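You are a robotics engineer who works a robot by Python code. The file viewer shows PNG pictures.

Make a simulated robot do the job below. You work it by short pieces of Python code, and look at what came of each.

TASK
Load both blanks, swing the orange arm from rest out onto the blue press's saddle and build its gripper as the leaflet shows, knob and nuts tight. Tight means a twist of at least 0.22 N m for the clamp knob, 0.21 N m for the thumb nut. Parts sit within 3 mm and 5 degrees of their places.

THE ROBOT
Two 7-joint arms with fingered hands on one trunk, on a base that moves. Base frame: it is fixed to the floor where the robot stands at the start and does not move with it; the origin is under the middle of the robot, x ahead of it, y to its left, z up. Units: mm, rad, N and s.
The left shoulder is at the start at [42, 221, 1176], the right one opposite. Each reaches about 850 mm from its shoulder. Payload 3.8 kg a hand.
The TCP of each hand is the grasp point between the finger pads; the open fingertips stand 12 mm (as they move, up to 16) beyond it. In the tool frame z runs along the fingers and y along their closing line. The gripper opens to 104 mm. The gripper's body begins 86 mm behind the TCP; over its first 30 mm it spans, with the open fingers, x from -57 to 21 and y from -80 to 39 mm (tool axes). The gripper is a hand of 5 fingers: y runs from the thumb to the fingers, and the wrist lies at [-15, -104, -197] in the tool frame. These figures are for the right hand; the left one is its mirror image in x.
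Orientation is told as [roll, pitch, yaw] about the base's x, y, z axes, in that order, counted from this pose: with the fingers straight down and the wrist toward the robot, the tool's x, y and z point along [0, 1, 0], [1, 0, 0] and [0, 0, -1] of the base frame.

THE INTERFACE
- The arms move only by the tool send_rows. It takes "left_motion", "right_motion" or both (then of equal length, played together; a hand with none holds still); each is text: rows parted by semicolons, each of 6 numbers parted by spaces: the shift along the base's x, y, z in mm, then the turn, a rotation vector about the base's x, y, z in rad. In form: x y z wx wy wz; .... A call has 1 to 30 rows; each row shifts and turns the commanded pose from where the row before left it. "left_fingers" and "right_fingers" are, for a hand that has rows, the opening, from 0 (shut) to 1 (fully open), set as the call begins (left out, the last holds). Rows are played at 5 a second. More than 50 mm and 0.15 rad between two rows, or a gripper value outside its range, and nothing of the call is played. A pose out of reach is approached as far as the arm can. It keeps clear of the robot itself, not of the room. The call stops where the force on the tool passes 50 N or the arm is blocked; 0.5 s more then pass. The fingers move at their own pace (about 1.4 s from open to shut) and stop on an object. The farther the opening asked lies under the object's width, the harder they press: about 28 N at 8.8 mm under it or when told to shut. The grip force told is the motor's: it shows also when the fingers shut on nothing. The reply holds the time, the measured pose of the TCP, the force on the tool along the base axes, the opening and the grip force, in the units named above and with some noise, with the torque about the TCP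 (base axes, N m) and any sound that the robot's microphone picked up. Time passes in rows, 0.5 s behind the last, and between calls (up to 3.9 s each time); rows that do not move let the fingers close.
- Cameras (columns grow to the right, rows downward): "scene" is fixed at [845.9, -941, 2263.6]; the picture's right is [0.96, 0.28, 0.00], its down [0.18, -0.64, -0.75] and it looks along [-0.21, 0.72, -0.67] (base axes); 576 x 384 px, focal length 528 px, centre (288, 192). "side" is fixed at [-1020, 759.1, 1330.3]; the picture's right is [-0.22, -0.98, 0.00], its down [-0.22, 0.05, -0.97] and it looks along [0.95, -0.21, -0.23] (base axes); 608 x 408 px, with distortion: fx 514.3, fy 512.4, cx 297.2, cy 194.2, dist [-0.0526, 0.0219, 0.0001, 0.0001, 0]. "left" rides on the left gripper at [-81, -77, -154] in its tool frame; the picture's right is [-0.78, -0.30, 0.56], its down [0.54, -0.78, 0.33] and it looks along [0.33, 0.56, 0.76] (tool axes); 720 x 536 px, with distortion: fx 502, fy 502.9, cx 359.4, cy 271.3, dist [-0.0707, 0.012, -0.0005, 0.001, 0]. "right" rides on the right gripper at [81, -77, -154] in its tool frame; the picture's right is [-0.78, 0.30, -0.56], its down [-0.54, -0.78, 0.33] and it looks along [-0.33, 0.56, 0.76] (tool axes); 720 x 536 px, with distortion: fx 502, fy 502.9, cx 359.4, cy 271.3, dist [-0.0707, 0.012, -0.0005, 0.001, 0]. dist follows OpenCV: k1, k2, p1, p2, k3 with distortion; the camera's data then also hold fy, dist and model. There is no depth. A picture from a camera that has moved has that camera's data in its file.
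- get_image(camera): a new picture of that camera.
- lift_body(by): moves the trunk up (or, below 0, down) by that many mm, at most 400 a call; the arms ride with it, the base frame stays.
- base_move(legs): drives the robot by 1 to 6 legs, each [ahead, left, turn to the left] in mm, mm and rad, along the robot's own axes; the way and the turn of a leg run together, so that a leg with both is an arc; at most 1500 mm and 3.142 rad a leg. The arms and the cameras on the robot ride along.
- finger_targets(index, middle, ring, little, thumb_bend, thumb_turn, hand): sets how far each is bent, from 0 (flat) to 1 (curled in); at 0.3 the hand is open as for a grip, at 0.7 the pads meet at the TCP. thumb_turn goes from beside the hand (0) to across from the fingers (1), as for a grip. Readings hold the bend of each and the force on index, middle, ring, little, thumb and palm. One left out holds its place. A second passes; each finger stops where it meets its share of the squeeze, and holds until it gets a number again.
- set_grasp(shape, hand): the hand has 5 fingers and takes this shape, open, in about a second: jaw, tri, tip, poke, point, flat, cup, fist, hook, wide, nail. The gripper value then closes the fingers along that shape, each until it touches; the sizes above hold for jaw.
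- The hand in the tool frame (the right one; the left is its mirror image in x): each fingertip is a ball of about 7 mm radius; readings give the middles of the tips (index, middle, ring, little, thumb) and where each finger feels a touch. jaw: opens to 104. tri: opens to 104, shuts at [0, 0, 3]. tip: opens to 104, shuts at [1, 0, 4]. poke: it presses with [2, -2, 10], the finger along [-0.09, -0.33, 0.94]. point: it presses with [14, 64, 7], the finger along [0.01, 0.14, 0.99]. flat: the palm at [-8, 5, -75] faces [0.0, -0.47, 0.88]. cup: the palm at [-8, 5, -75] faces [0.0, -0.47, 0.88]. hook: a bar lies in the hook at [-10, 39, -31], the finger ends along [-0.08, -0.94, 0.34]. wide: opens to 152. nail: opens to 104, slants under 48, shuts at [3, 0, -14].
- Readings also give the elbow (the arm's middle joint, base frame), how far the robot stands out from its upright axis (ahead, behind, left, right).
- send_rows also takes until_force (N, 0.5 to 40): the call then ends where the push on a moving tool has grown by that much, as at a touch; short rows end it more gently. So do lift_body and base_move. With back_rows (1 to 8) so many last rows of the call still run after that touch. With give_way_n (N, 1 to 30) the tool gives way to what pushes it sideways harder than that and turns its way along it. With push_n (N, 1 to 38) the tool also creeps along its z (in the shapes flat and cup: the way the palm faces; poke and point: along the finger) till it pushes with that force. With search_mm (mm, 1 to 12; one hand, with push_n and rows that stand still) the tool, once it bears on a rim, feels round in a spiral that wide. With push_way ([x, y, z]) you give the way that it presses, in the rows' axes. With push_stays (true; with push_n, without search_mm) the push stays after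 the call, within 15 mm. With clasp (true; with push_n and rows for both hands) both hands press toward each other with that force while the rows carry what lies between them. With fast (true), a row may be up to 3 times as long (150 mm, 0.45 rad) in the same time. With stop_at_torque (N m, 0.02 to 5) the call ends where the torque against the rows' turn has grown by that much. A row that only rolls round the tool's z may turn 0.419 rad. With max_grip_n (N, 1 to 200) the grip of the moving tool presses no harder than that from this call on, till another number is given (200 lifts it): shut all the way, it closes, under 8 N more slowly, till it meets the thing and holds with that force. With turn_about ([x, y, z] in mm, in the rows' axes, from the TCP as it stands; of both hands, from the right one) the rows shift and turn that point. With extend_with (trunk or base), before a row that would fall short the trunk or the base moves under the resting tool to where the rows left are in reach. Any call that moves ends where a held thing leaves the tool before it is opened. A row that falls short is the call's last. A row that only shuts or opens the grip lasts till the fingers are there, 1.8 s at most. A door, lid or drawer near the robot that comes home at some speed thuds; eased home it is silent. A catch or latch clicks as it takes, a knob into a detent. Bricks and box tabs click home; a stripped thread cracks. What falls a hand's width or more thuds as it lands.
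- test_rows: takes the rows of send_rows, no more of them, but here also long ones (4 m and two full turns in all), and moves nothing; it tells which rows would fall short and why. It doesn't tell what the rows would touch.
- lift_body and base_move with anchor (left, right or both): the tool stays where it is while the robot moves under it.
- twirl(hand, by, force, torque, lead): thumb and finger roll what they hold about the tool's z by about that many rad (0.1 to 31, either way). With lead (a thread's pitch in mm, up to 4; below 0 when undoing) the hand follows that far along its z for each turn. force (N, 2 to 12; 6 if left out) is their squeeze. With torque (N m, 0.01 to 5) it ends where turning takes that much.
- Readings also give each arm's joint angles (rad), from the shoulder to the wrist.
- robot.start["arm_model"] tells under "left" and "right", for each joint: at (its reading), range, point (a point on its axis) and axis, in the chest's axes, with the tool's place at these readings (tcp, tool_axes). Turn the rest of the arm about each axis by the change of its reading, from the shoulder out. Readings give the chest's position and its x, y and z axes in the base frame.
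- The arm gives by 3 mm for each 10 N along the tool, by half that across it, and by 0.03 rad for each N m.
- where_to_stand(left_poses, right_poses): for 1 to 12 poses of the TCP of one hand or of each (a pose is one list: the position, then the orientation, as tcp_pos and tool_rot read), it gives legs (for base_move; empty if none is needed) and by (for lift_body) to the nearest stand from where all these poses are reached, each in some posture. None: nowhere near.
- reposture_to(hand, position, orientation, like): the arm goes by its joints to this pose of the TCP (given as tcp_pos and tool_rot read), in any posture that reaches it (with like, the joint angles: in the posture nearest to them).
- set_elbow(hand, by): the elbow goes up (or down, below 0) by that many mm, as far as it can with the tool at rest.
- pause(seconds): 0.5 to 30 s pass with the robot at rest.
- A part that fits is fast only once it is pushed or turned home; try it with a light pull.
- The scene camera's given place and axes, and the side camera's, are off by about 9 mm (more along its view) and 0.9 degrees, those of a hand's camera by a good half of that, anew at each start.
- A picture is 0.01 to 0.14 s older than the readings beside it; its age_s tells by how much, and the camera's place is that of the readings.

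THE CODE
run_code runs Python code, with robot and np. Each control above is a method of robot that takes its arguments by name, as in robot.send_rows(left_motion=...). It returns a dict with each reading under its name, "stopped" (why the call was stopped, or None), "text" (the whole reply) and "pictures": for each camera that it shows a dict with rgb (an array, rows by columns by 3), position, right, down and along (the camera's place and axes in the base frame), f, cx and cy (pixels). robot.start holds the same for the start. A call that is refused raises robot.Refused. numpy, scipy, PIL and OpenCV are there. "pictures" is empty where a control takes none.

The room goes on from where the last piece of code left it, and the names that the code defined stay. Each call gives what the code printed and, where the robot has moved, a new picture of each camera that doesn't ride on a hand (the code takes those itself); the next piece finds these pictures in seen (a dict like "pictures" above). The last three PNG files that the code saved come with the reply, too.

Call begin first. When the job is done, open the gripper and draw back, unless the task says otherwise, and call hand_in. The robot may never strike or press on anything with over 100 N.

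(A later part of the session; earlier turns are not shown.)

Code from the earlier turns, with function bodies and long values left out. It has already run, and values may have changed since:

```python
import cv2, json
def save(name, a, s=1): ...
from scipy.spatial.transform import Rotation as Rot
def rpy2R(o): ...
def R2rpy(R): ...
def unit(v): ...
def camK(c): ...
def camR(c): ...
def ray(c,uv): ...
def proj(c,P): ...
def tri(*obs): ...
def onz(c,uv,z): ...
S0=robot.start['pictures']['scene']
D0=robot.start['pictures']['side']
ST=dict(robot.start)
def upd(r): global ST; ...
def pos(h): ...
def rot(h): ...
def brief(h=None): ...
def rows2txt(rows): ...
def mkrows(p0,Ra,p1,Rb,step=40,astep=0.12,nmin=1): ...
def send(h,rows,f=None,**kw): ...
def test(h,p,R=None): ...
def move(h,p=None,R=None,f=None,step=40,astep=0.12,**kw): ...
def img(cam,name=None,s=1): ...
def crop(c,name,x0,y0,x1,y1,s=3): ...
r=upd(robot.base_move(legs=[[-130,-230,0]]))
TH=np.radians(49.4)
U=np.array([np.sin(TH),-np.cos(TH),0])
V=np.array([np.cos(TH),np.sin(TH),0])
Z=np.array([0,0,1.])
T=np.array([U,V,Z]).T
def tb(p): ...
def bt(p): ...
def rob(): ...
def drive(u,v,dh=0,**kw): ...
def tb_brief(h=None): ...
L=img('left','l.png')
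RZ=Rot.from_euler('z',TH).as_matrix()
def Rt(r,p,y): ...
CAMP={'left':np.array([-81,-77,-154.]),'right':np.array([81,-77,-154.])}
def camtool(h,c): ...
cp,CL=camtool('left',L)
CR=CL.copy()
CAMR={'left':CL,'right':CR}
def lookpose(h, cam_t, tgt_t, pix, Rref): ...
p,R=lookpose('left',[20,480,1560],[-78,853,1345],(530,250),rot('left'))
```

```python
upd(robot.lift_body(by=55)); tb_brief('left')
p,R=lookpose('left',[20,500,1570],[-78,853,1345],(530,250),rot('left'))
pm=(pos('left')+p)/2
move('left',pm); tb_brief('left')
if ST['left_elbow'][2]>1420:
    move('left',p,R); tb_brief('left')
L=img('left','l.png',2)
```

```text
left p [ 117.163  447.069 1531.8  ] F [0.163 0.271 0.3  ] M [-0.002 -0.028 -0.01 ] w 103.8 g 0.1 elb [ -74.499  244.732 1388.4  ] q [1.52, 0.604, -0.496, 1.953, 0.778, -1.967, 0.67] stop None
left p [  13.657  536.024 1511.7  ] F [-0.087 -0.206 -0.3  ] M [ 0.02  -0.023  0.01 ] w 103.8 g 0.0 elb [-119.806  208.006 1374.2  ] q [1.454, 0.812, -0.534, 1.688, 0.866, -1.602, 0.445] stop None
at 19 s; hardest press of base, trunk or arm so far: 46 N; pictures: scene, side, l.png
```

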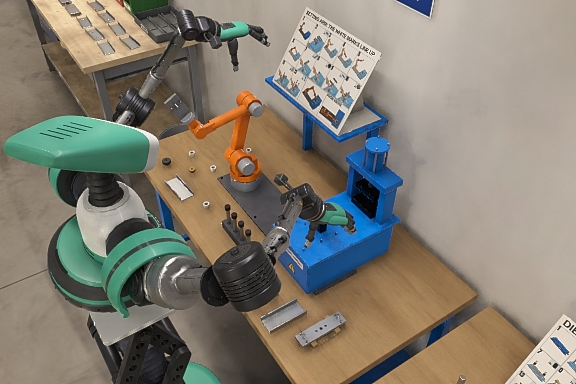

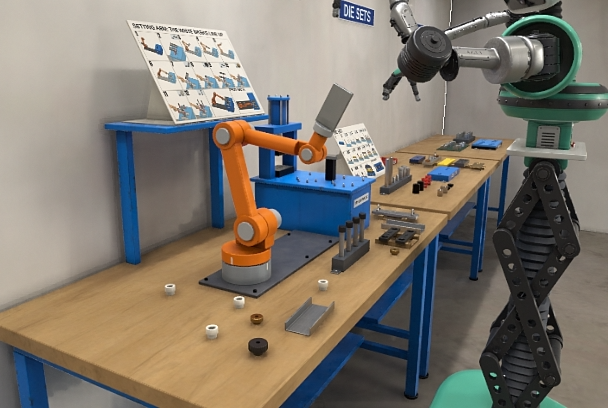

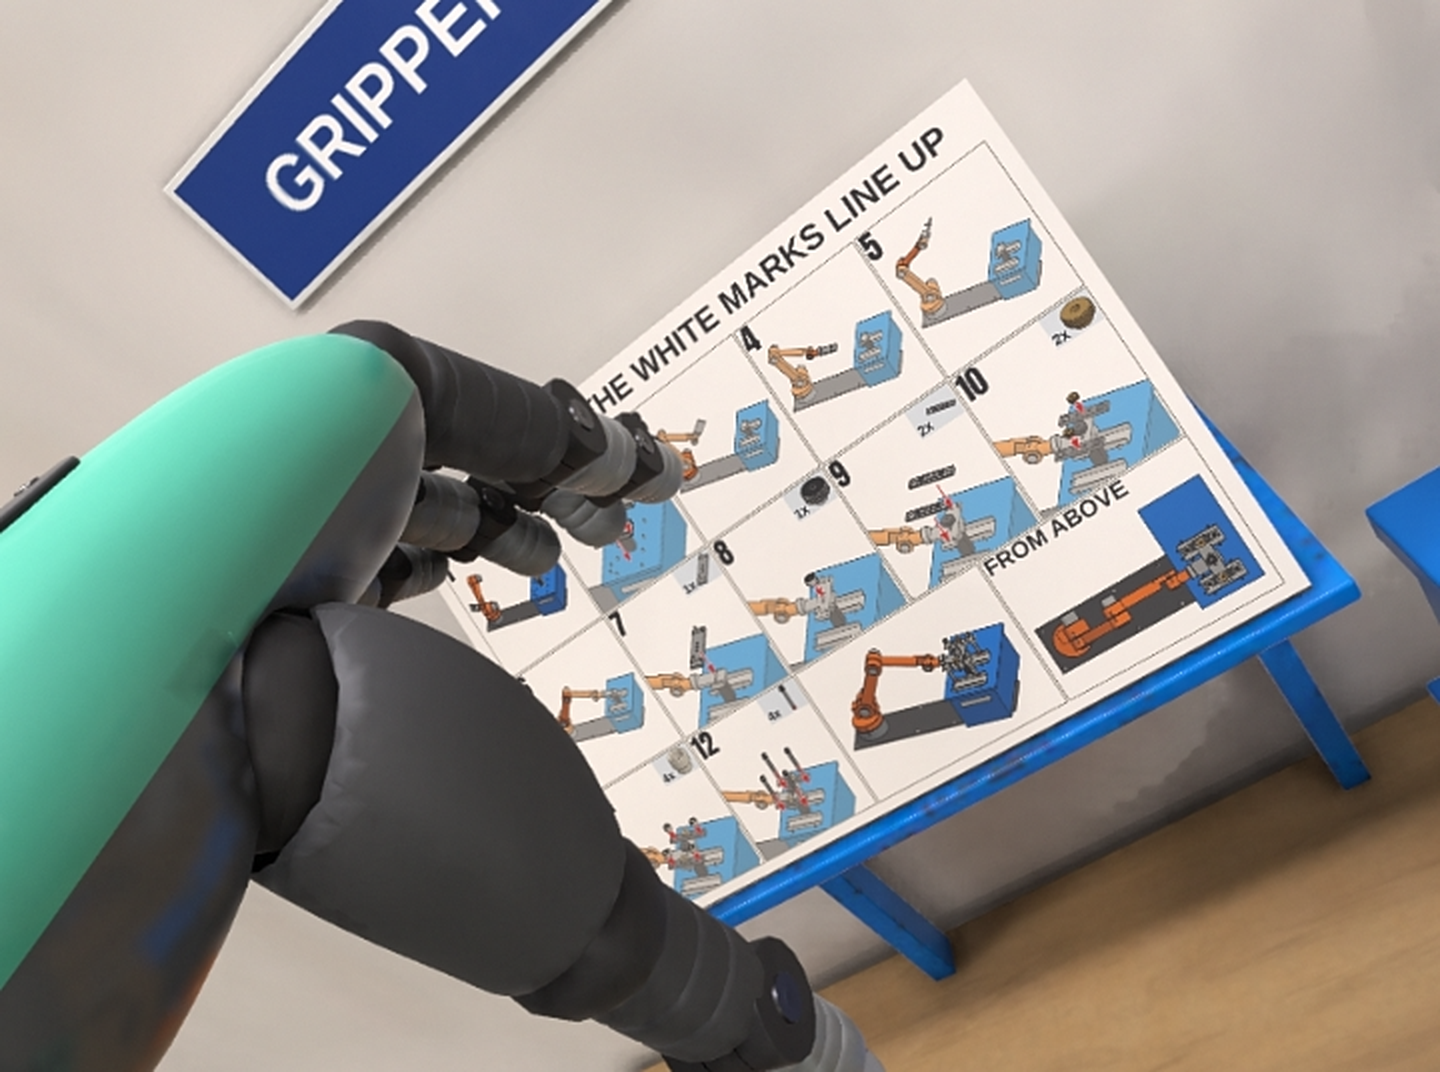

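```python
L1=L
r=upd(robot.set_elbow(hand='left',by=140)); tb_brief('left')
r=upd(robot.set_grasp(shape='fist',hand='left'))
# leaflet plane by PnP-like triangulation
for n,a,b,c in [('TR',(1145/3,160/3),(224,31),(966/2,78/2)),('BR',(1015/3,403/3),(263,112),(1311/2,583/2))]:
    P,e=tri((S0,a),(D0,b),(L1,c)); print(n,tb(P),e)
AM=robot.start['arm_model']
def fk(h,q=None):
    m=AM[h]; q=np.array(ST[h+'_joint angles'] if q is None else q)
    Rm=np.eye(3); t=np.zeros(3); pts=[]
    for i in range(7):
        p=Rm@np.array(m['point'][i])+t; a=Rm@unit(m['axis'][i]); pts.append(p)
        Ri=Rot.from_rotvec(a*(q[i]-m['at'][i])).as_matrix()
        Rm=Ri@Rm; t=Ri@(t-p)+p
    pts.append(Rm@np.array(m['tcp'])+t)
    C=np.array(ST['chest axes']).T; c=np.array(ST['chest position'])
    return np.array(pts)@C.T+c, C@Rm@np.array(m['tool_axes']).T
print(tb(fk('left')[0]))
L=img('left','l.png',1)
```

```text
left p [  15.132  536.762 1511.7  ] F [-0.163  0.651  0.2  ] M [ 0.007 -0.008  0.02 ] w 103.8 g 0.0 elb [-156.828  100.149 1510.   ] q [2.552, 1.042, -2.005, 1.691, 1.428, -1.049, 0.7] stop None
TR [ 141.709  926.13  1472.922] [9.8, 6.9, 7.4]
BR [ 138.051  778.357 1217.107] [9.5, 7.0, 9.8]
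[[ 148.931   -3.701 1376.572]
 [  79.931   -3.726 1376.572]
 [   4.3     20.957 1413.168]
 [-158.66   101.742 1511.076]
 [-123.789  191.117 1562.951]
 [   0.572  357.596 1643.811]
 [   0.313  406.599 1618.754]
 [  14.412  537.817 1512.027]]
at 23 s; hardest press of base, trunk or arm so far: 46 N; pictures: scene, side, l.png
```

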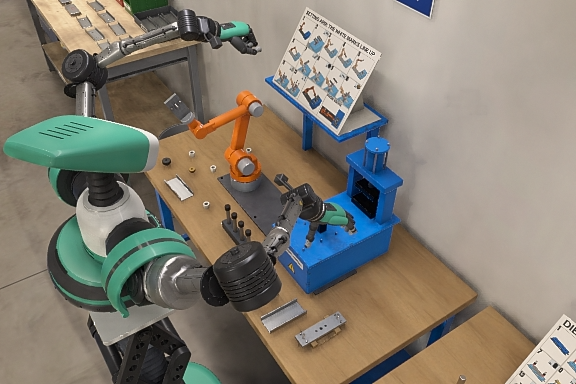

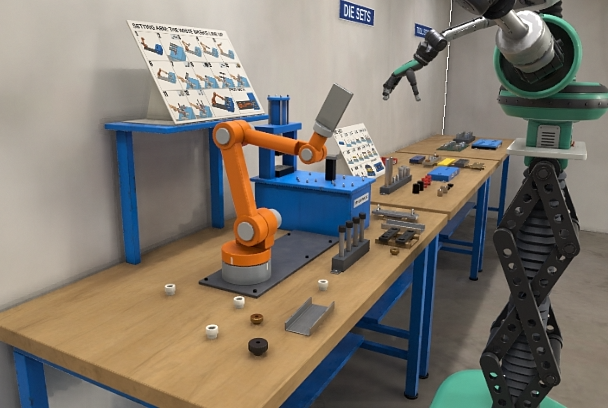

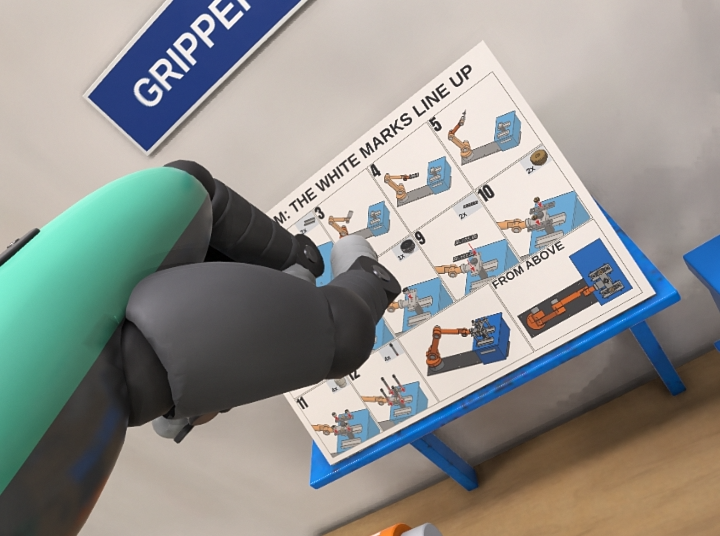

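```python
def LP(a,b): return np.array([-281+a,926-0.5*b,1473-0.866*b])
LN=np.array([0,-0.866,0.5])
def rect(c,P0,ea,eb,wa,wb,s):
    # P0, ea, eb in table frame
    A,B=np.meshgrid(np.arange(int(wa*s))/s,np.arange(int(wb*s))/s)
    P=bt(np.array(P0,float)+A[...,None]*np.array(ea,float)+B[...,None]*np.array(eb,float))
    q=(P-np.array(c['position']))@camR(c); K,d=camK(c)
    x=q[...,0]/q[...,2];y=q[...,1]/q[...,2];r2=x*x+y*y
    k=1+d[0]*r2+d[1]*r2*r2
    xd=x*k+2*d[2]*x*y+d[3]*(r2+2*x*x); yd=y*k+d[2]*(r2+2*y*y)+2*d[3]*x*y
    mx=(K[0,0]*xd+K[0,2]).astype('f4'); my=(K[1,1]*yd+K[1,2]).astype('f4')
    mx[q[...,2]<=0]=-10
    return cv2.remap(c['rgb'],mx,my,cv2.INTER_LANCZOS4)
drive(170,40); tb_brief()
LV={}
def leafview(a,b,dist=225,name=None,pix=(545,268)):
    t=LP(a,b); cam=t+LN*dist
    p,R=lookpose('left',cam,t,pix,Rt(0,-0.5,0.1))
    clr=(tb(p)-LP(0,0))@LN
    print('tcp',tb(p),'clr',clr,R2rpy(RZ.T@R))
    assert clr>35
    move('left',p,R,until_force=None) if False else move('left',p,R)
    tb_brief('left')
    c=img('left'); LV[(a,b)]=c
    if name: save(name,rect(c,LP(a-105,b-105),[1,0,0],[0,-.5,-.866],210,210,6))
    return c
c=leafview(330,110,name='a.png')
c=leafview(330,210,name='b.png')
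```

```text
drive (array([169.619,  38.436]), np.float64(-0.00419265048519879)) None
left p [-116.912  594.934 1510.6  ] F [-0.629 -0.803 -0.3  ] M [ 0.02  -0.023  0.   ] w 95.7 g 0.0 elb [-289.035  160.817 1511.7  ] q [2.55, 1.042, -2.004, 1.691, 1.428, -1.051, 0.7] stop None
right p [ 394.055  510.016 1249.4  ] F [ 0.325 -0.38  -0.3  ] M [ 0.005 -0.022  0.02 ] w 103.7 g 0.0 elb [ 607.886  158.964 1543.2  ] q [-0.431, 2.258, 0.482, 2.117, 1.48, -0.819, 1.1] stop None
tcp [ -25.014  828.203 1403.017] clr 49.70097814111827 [-0.08  -0.609  0.037]
left p [ -21.067  826.701 1402.3  ] F [0.304 0.26  0.   ] M [0.008 0.007 0.02 ] w 95.7 g 0.0 elb [-141.334  311.645 1477.3  ] q [1.977, 0.403, -2.014, 0.848, 1.297, -0.497, 0.843] stop None
tcp [ -25.014  778.203 1316.417] clr 49.70097814111831 [-0.08  -0.609  0.037]
left p [ -26.828  780.408 1316.5  ] F [-0.434 -1.03   0.1  ] M [ 0.02  -0.023  0.   ] w 95.7 g 0.0 elb [-202.183  290.442 1455.3  ] q [1.936, 0.639, -2.044, 1.304, 0.682, -0.543, 1.436] stop None
at 28 s; hardest press of base, trunk or arm so far: 46 N; pictures: scene, side, a.png, b.png
```

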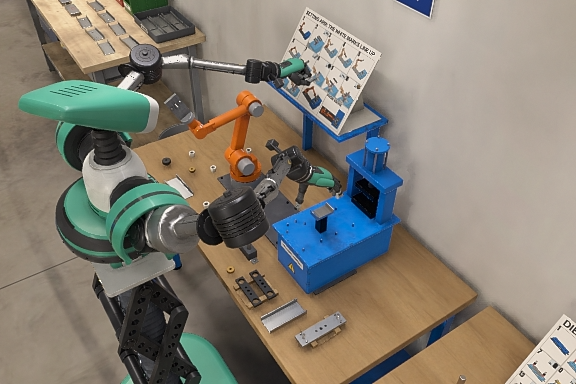

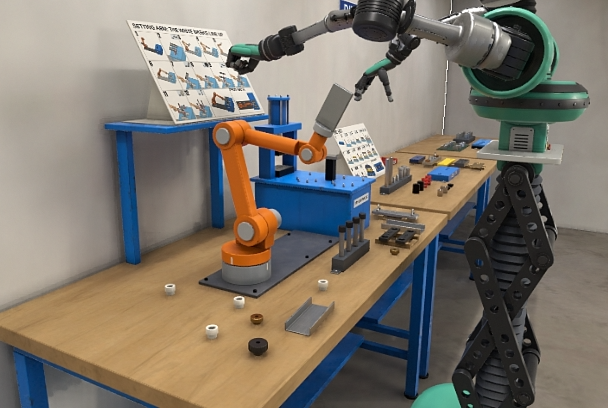

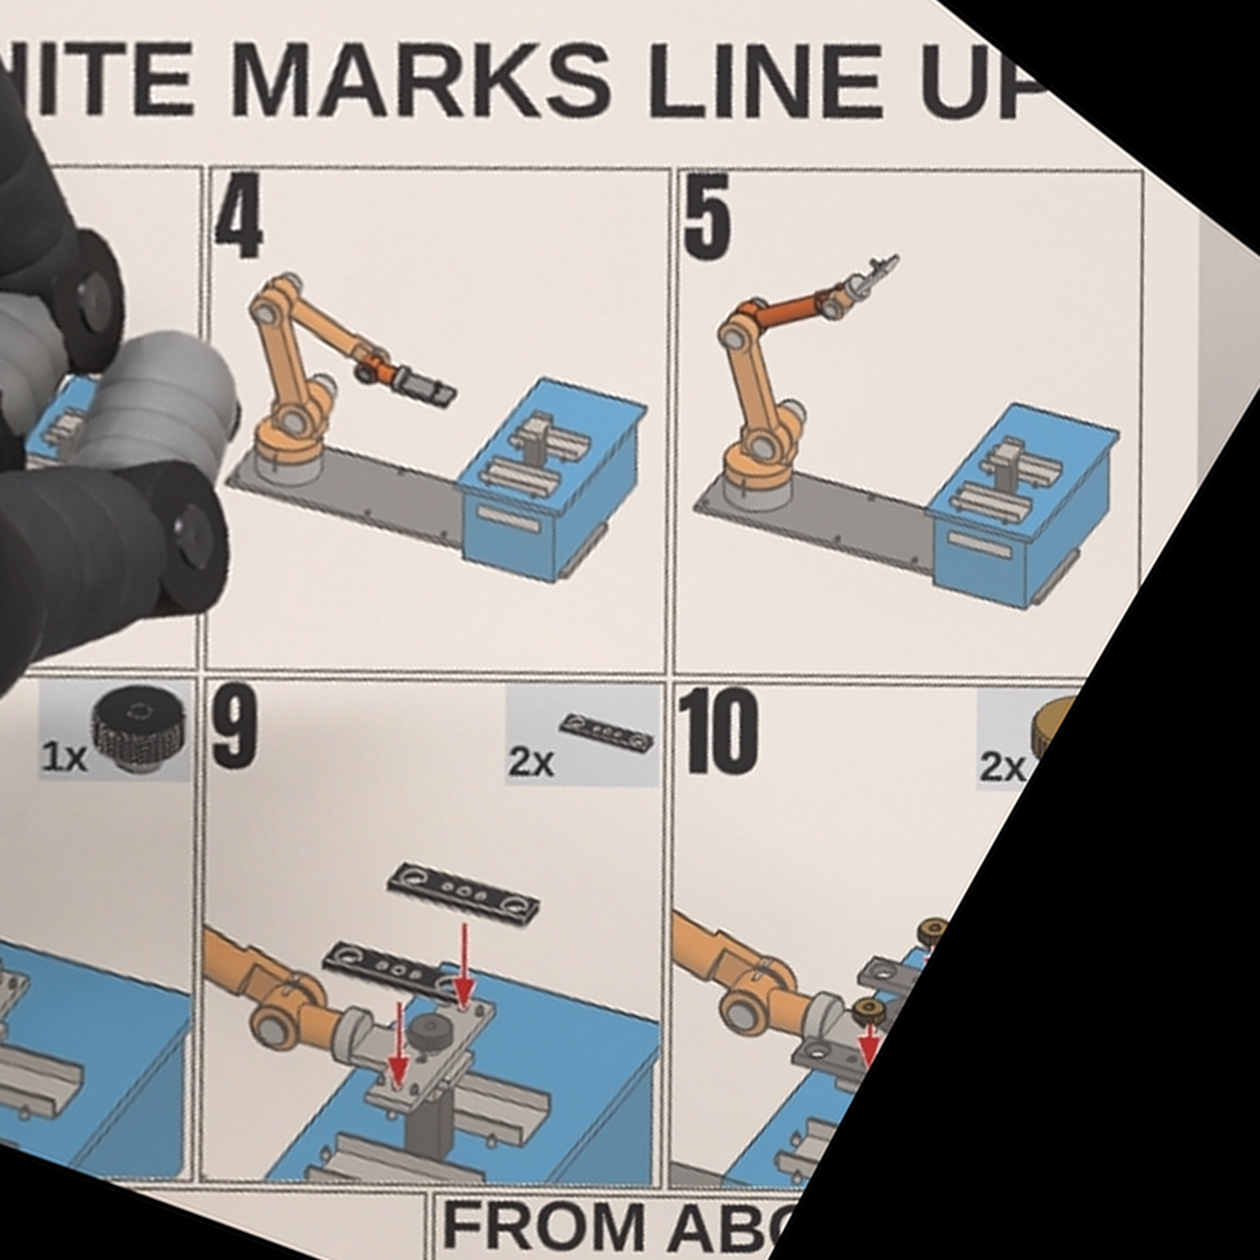

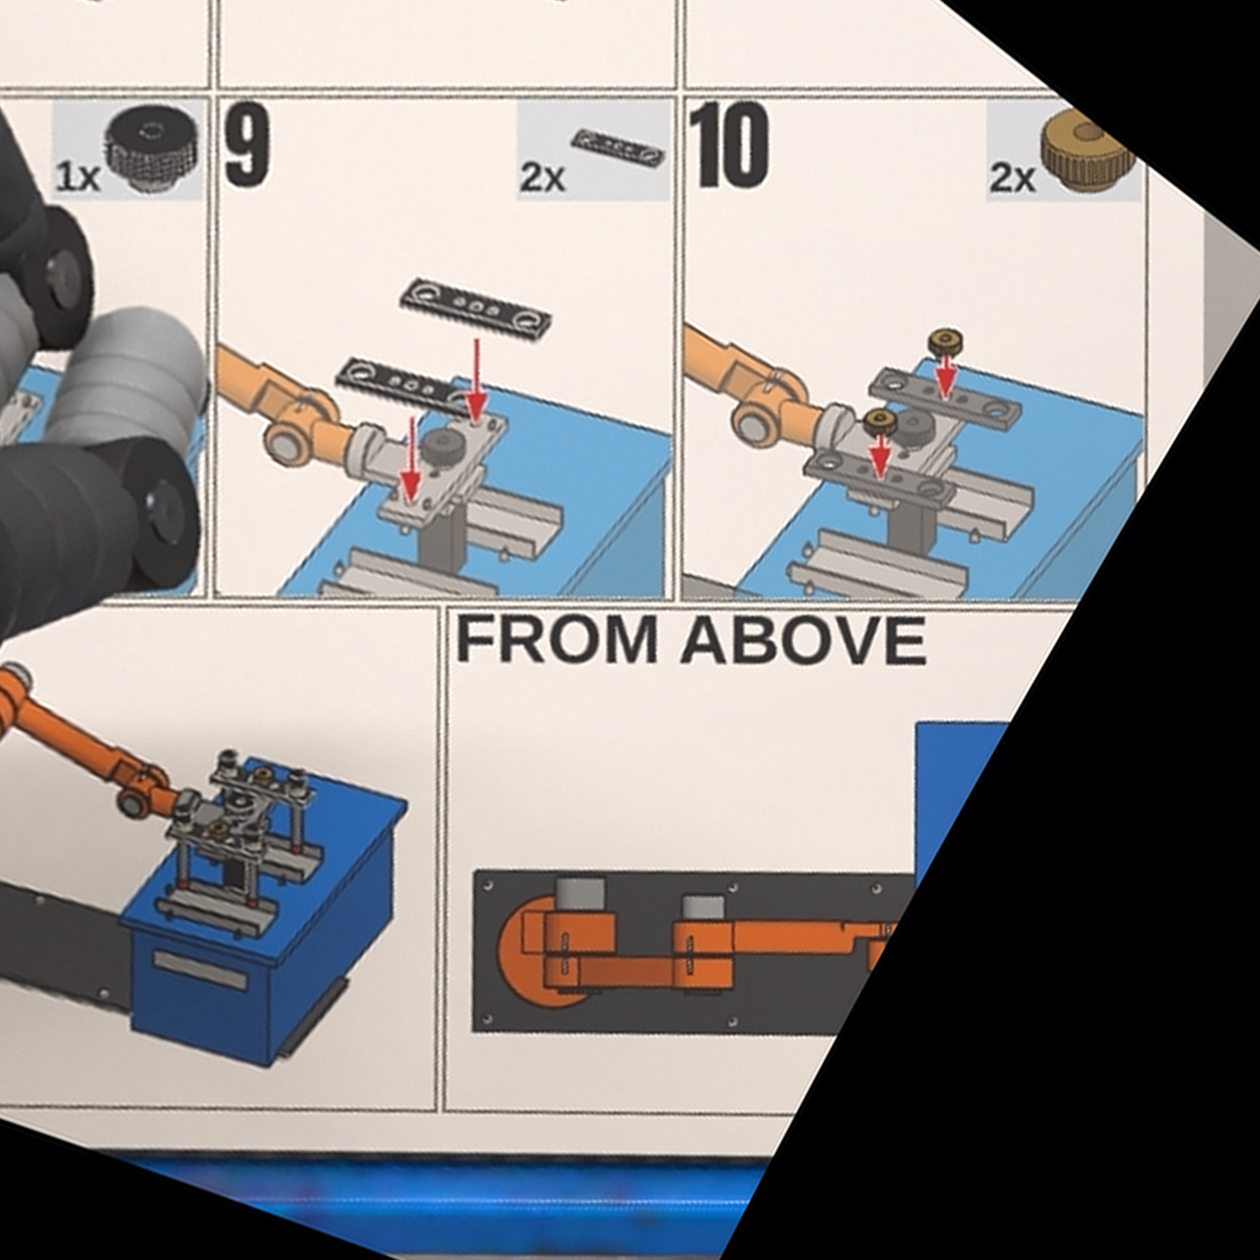

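```python
upd(robot.set_elbow(hand='left',by=60)); tb_brief('left')
c=leafview(375,245,name='a.png')
c=leafview(200,130,name='b.png')
if ST['left_elbow'][2]<1470: upd(robot.set_elbow(hand='left',by=60))
c=leafview(190,230,name='c.png')
```

```text
left p [ -26.502  780.028 1316.8  ] F [ 0.672  0.445 -0.4  ] M [ 0.022  0.005 -0.02 ] w 95.7 g 0.0 elb [-160.251  284.237 1516.6  ] q [2.194, 0.454, -2.52, 1.304, 0.668, -0.38, 1.862] stop None
tcp [  19.986  760.703 1286.107] clr 49.70097814111833 [-0.08  -0.609  0.037]
left p [  20.973  759.213 1285.   ] F [0.163 0.271 0.4  ] M [0.001 0.014 0.01 ] w 95.7 g 0.0 elb [-172.648  297.318 1482.9  ] q [2.053, 0.511, -2.283, 1.414, 0.562, -0.595, 1.799] stop None
tcp [-155.014  818.203 1385.697] clr 49.7009781411183 [-0.08  -0.609  0.037]
left p [-157.451  818.33  1388.5  ] F [-0.521 -0.315 -0.4  ] M [0.015 0.013 0.02 ] w 95.7 g 0.0 elb [-195.534  295.746 1455.9  ] q [1.934, 0.621, -1.97, 0.801, 1.66, -0.405, 0.328] stop None
tcp [-165.014  768.203 1299.097] clr 49.70097814111824 [-0.08  -0.609  0.037]
left p [-164.307  769.781 1298.6  ] F [0.531 0.456 0.   ] M [-0.009 -0.021  0.02 ] w 95.7 g 0.1 elb [-249.28   249.812 1458.1  ] q [2.047, 0.822, -2.276, 1.25, 0.911, -0.255, 1.213] stop None
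at 35 s; hardest press of base, trunk or arm so far: 46 N; pictures: scene, side, a.png, b.png, c.png
```

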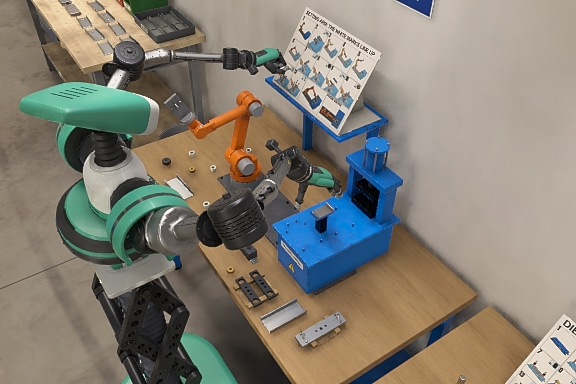

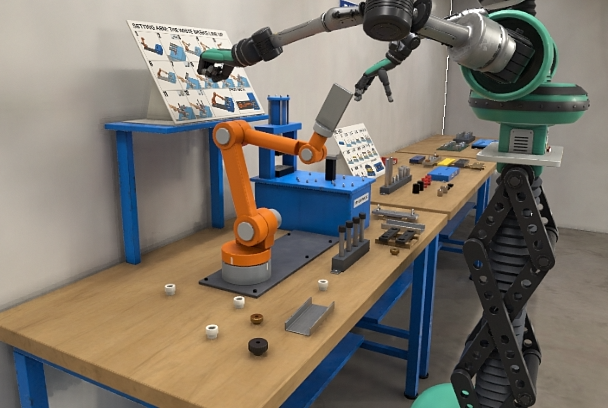

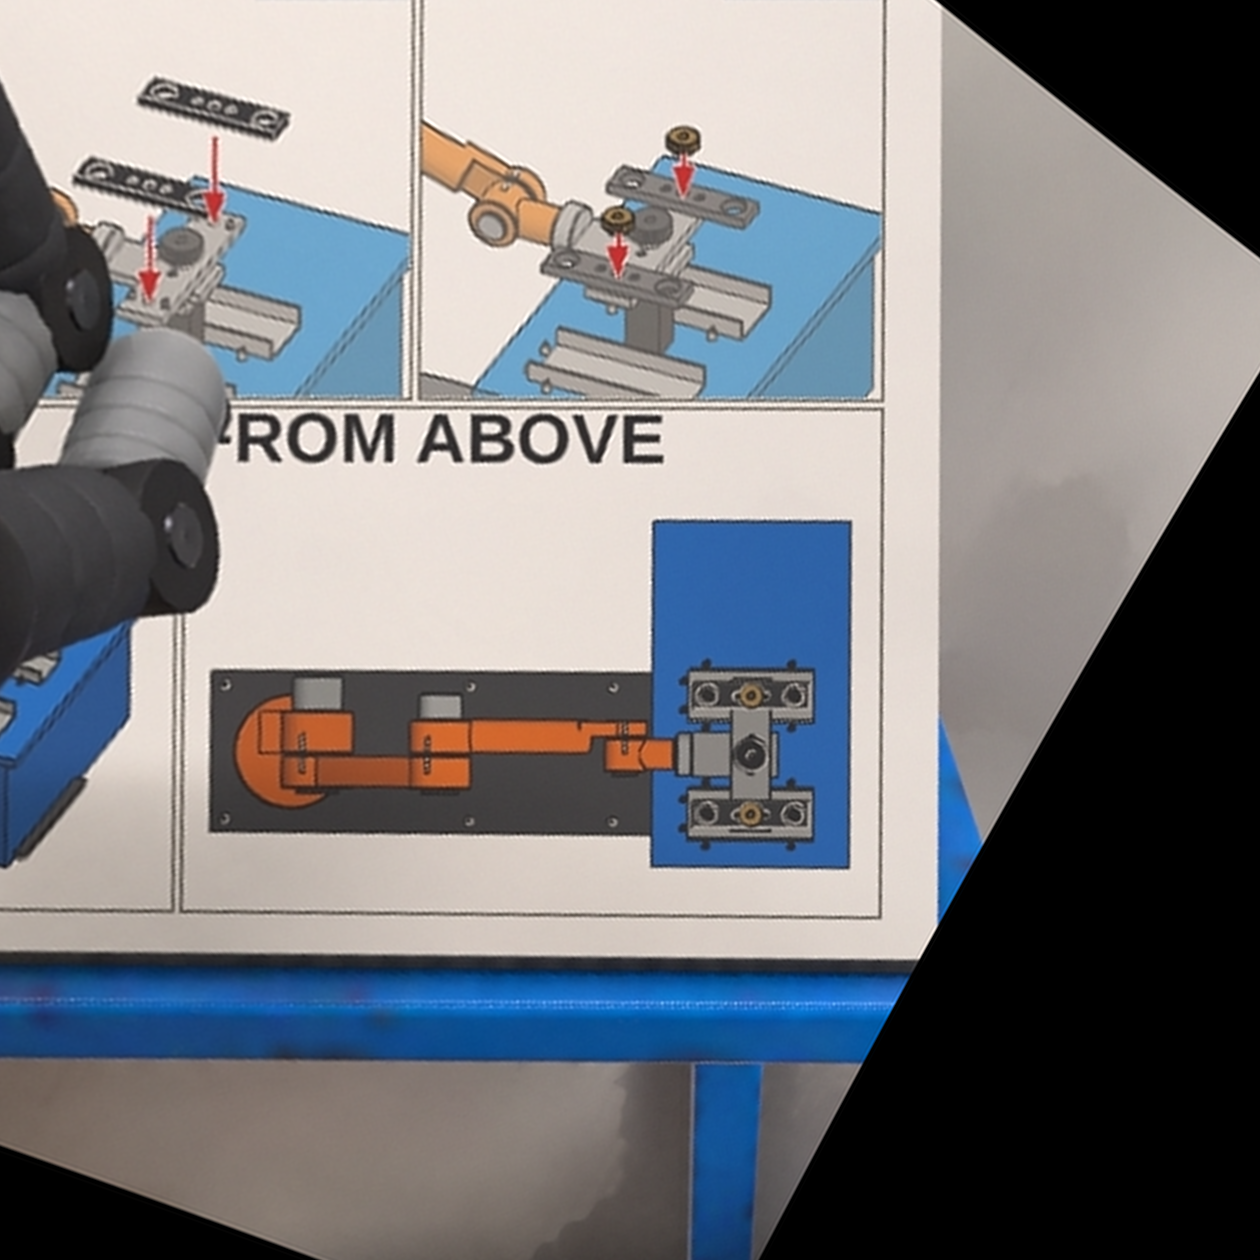

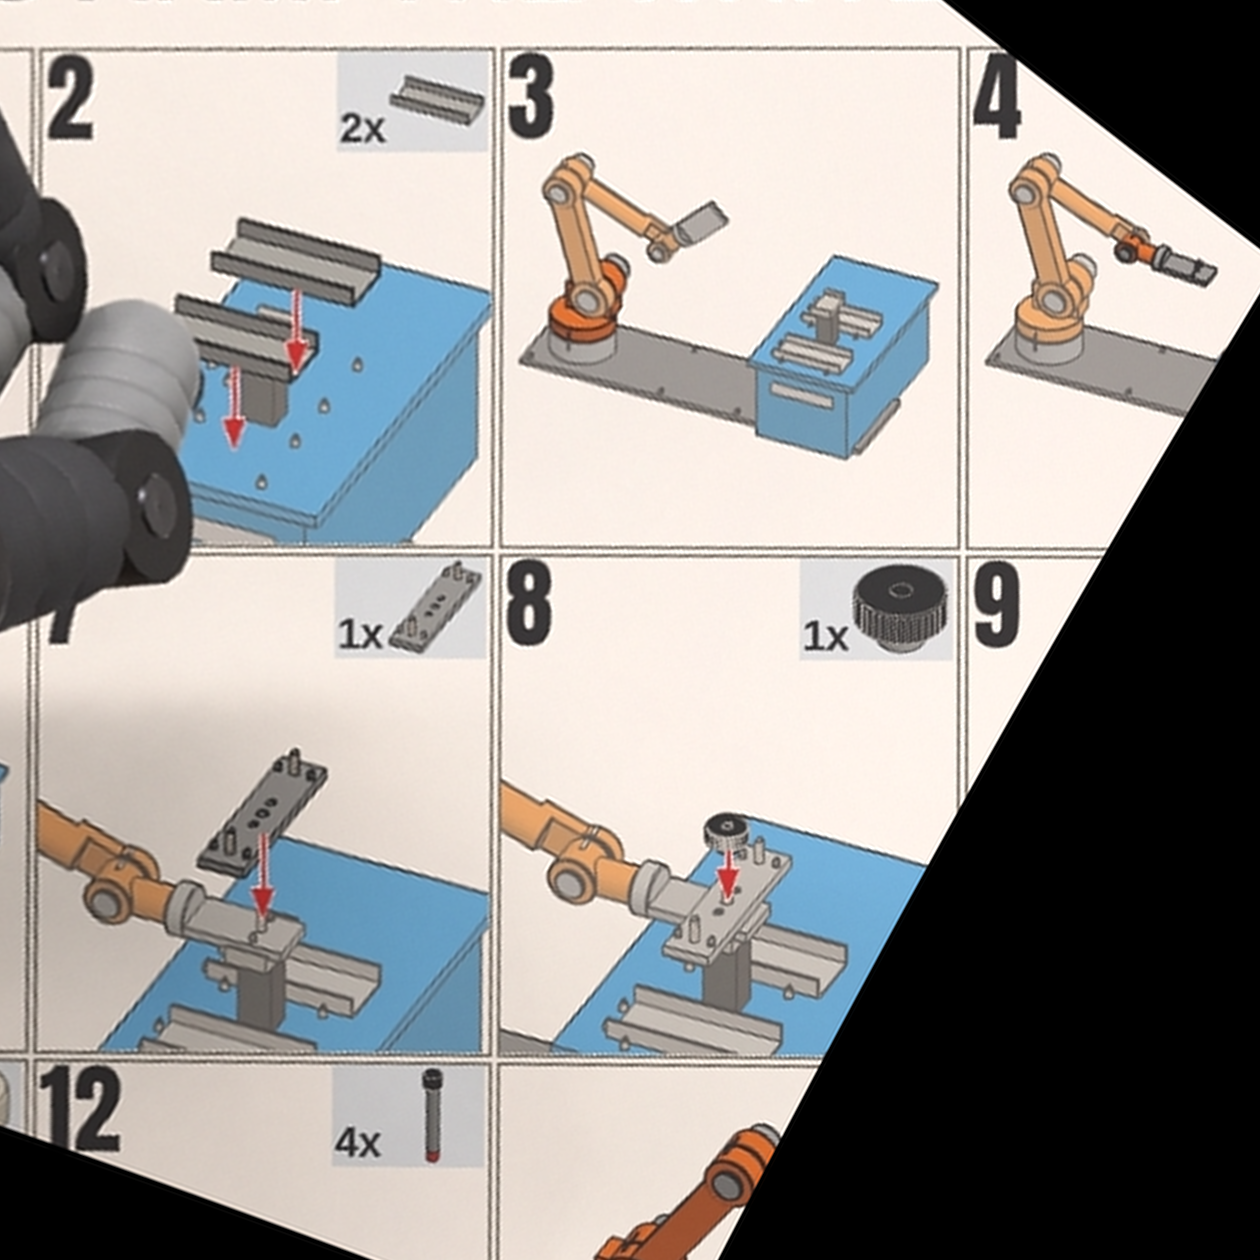

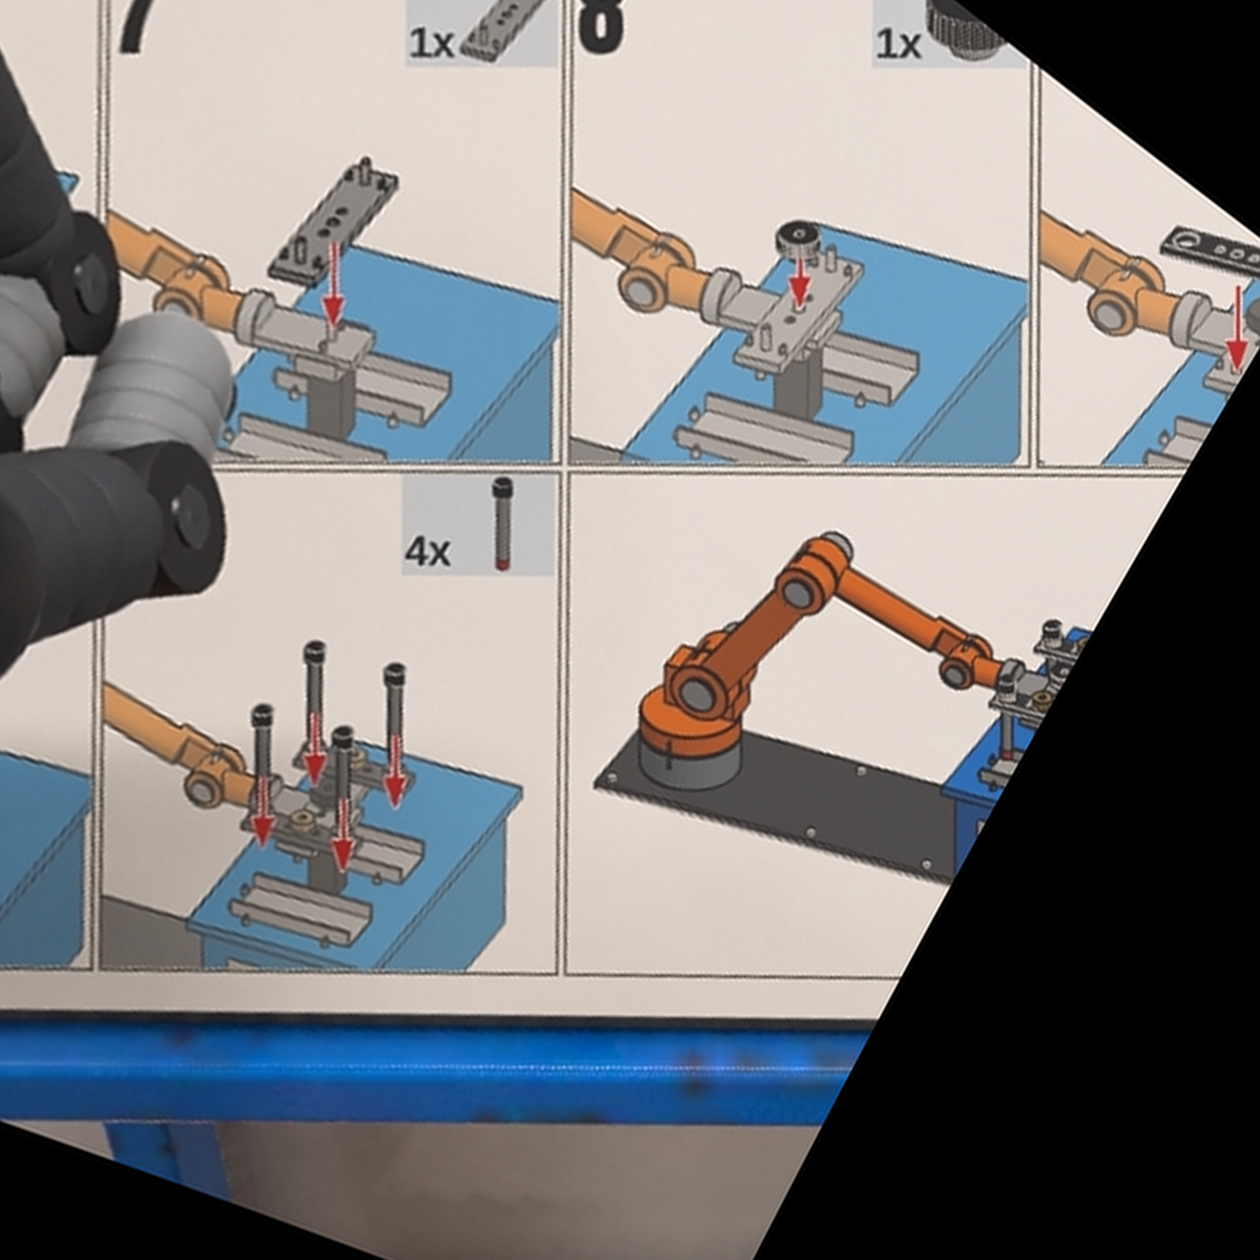

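```python
move('left',pos('left')+bt([0,-30,60]))
c=leafview(75,110,dist=240,name='a.png')
if ST['left_elbow'][2]<1450: upd(robot.set_elbow(hand='left',by=60))
c=leafview(75,205,dist=240,name='b.png')
```

```text
tcp [-280.014  815.213 1410.517] clr 64.70031814111827 [-0.08  -0.609  0.037]
left p [-270.201  809.276 1402.6  ] F [ 0.423 -0.033  0.3  ] M [-0.034  0.024  0.02 ] w 95.7 g 0.1 elb [-166.606  316.852 1435.5  ] q [1.805, 0.515, -1.628, 0.208, 2.147, -0.625, -0.543] stop None
tcp [-280.014  767.713 1328.247] clr 64.70031814111837 [-0.08  -0.609  0.037]
left p [-280.734  768.244 1329.5  ] F [-0.033  0.499 -0.8  ] M [-0.016 -0.027  0.01 ] w 95.7 g 0.0 elb [-268.771  238.901 1421.3  ] q [1.869, 0.942, -1.93, 0.955, 1.92, -0.323, -0.077] stop None
at 40 s; hardest press of base, trunk or arm so far: 46 N; pictures: scene, side, a.png, b.png
```

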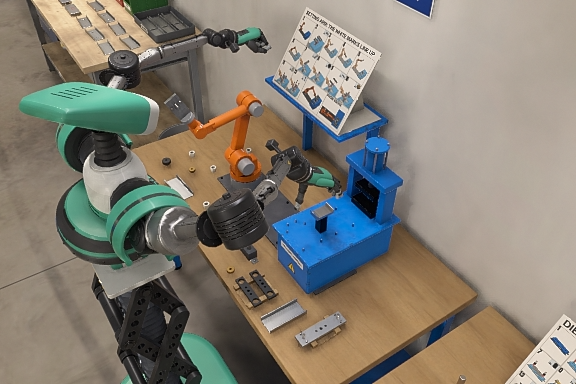

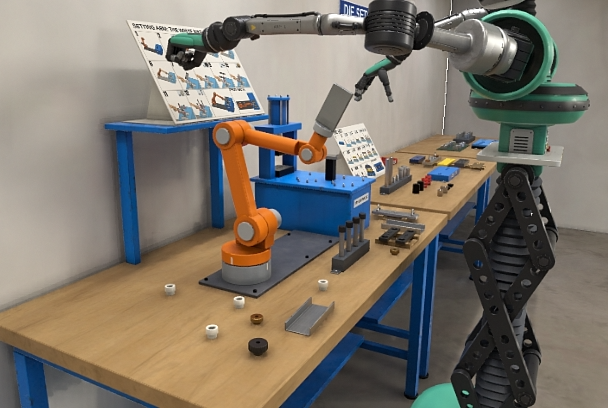

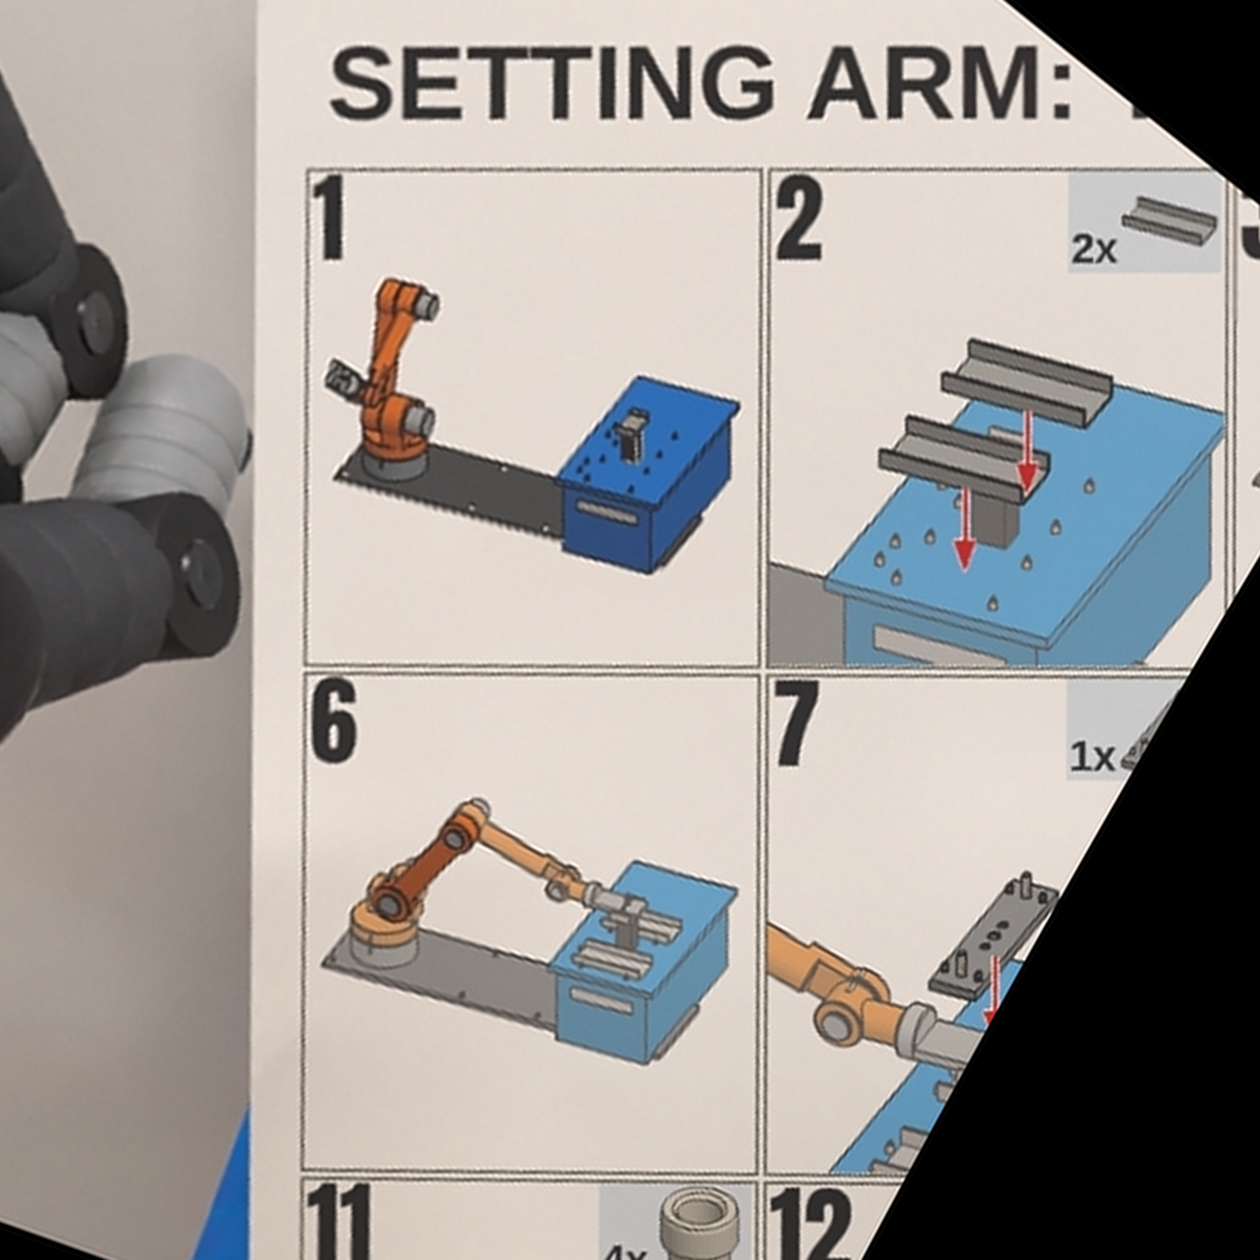

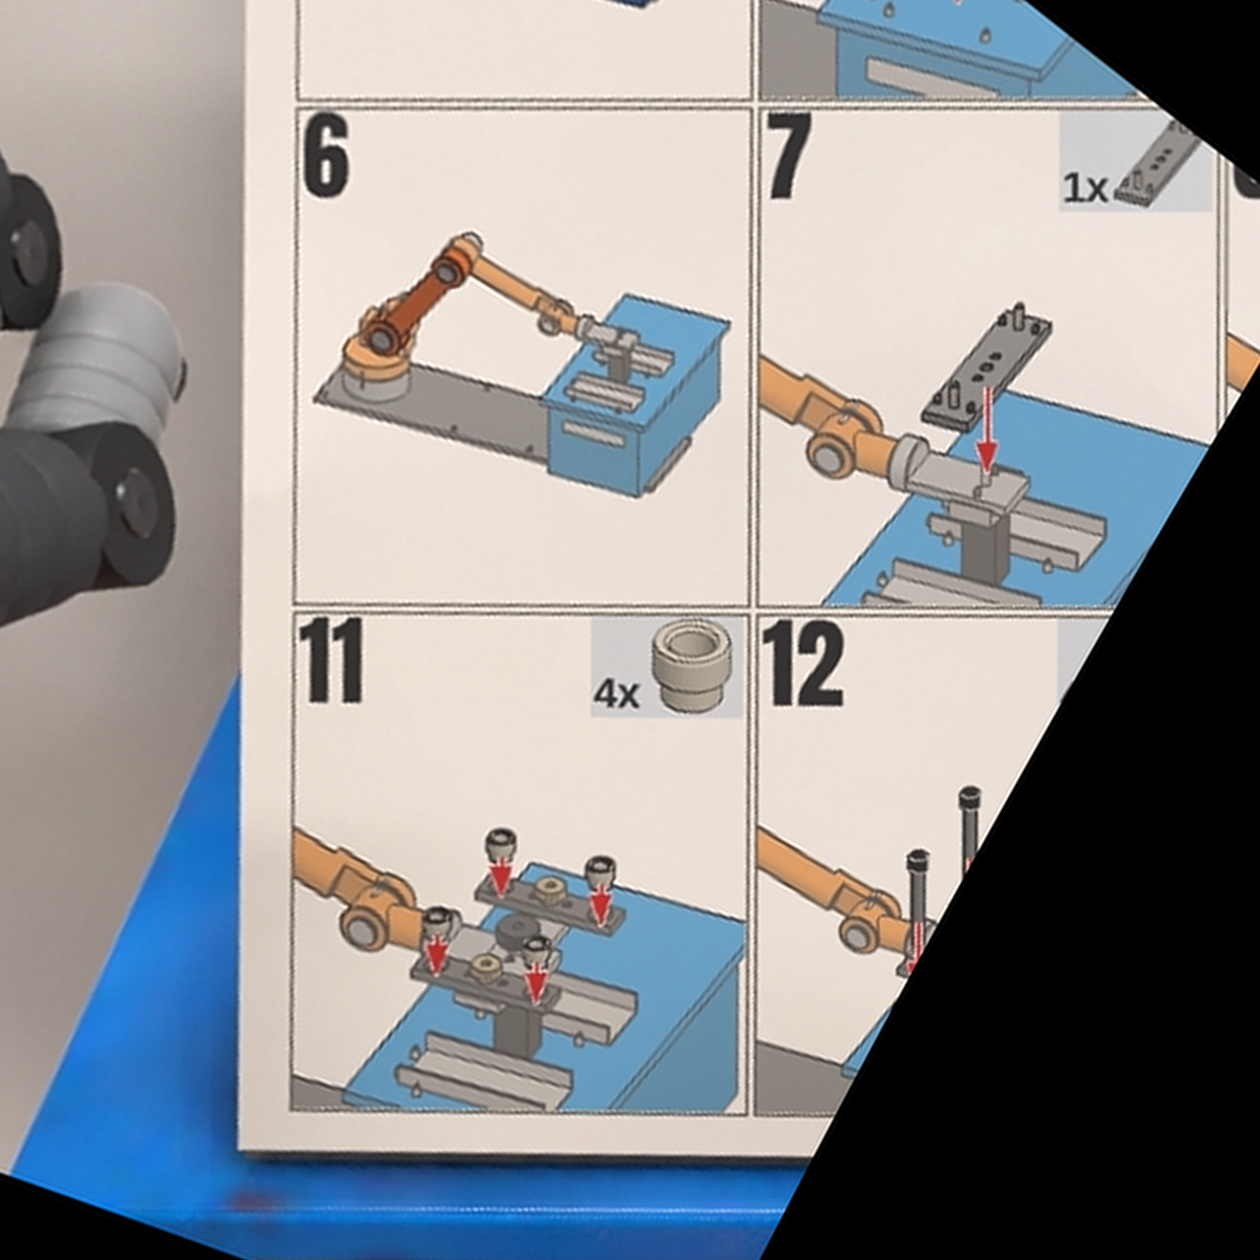

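```python
move('left',bt([-200,680,1450])); tb_brief('left')
SV={}
def view(name,cam,tgt,pix=(540,268),Rref=None,h='left',s=1.5,**kw):
    p,R=lookpose(h,cam,tgt,pix,Rt(0,0,0) if Rref is None else Rref)
    print(name,'tcp',tb(p),R2rpy(RZ.T@R))
    move(h,p,R,**kw); tb_brief(h)
    upd(robot.pause(seconds=0.5))
    c=img(h,name+'.png',s); c['tcp']=pos(h); c['R']=rot(h); c['hand']=h; SV[name]=c; return c
c=view('v1',[-20,430,1560],[-240,480,1200],Rref=Rt(0,-0.2,0.3))
```

```text
left p [-200.776  678.335 1447.9  ] F [0.965 0.564 0.6  ] M [-0.001 -0.014  0.05 ] w 95.7 g 0.0 elb [-299.132  168.757 1467.8  ] q [2.344, 1.124, -2.075, 1.504, 1.358, -0.618, 0.597] stop None
v1 tcp [-168.843  419.317 1441.942] [0.378 0.066 0.555]
left p [-166.951  418.365 1442.5  ] F [ 0.575  1.02  -0.1  ] M [-0.015 -0.013 -0.01 ] w 95.7 g 0.0 elb [-280.575  148.181 1527.1  ] q [2.669, 1.005, -2.063, 1.887, 1.525, -1.983, 0.99] stop None
at 45 s; hardest press of base, trunk or arm so far: 46 N; pictures: scene, side, v1.png
```

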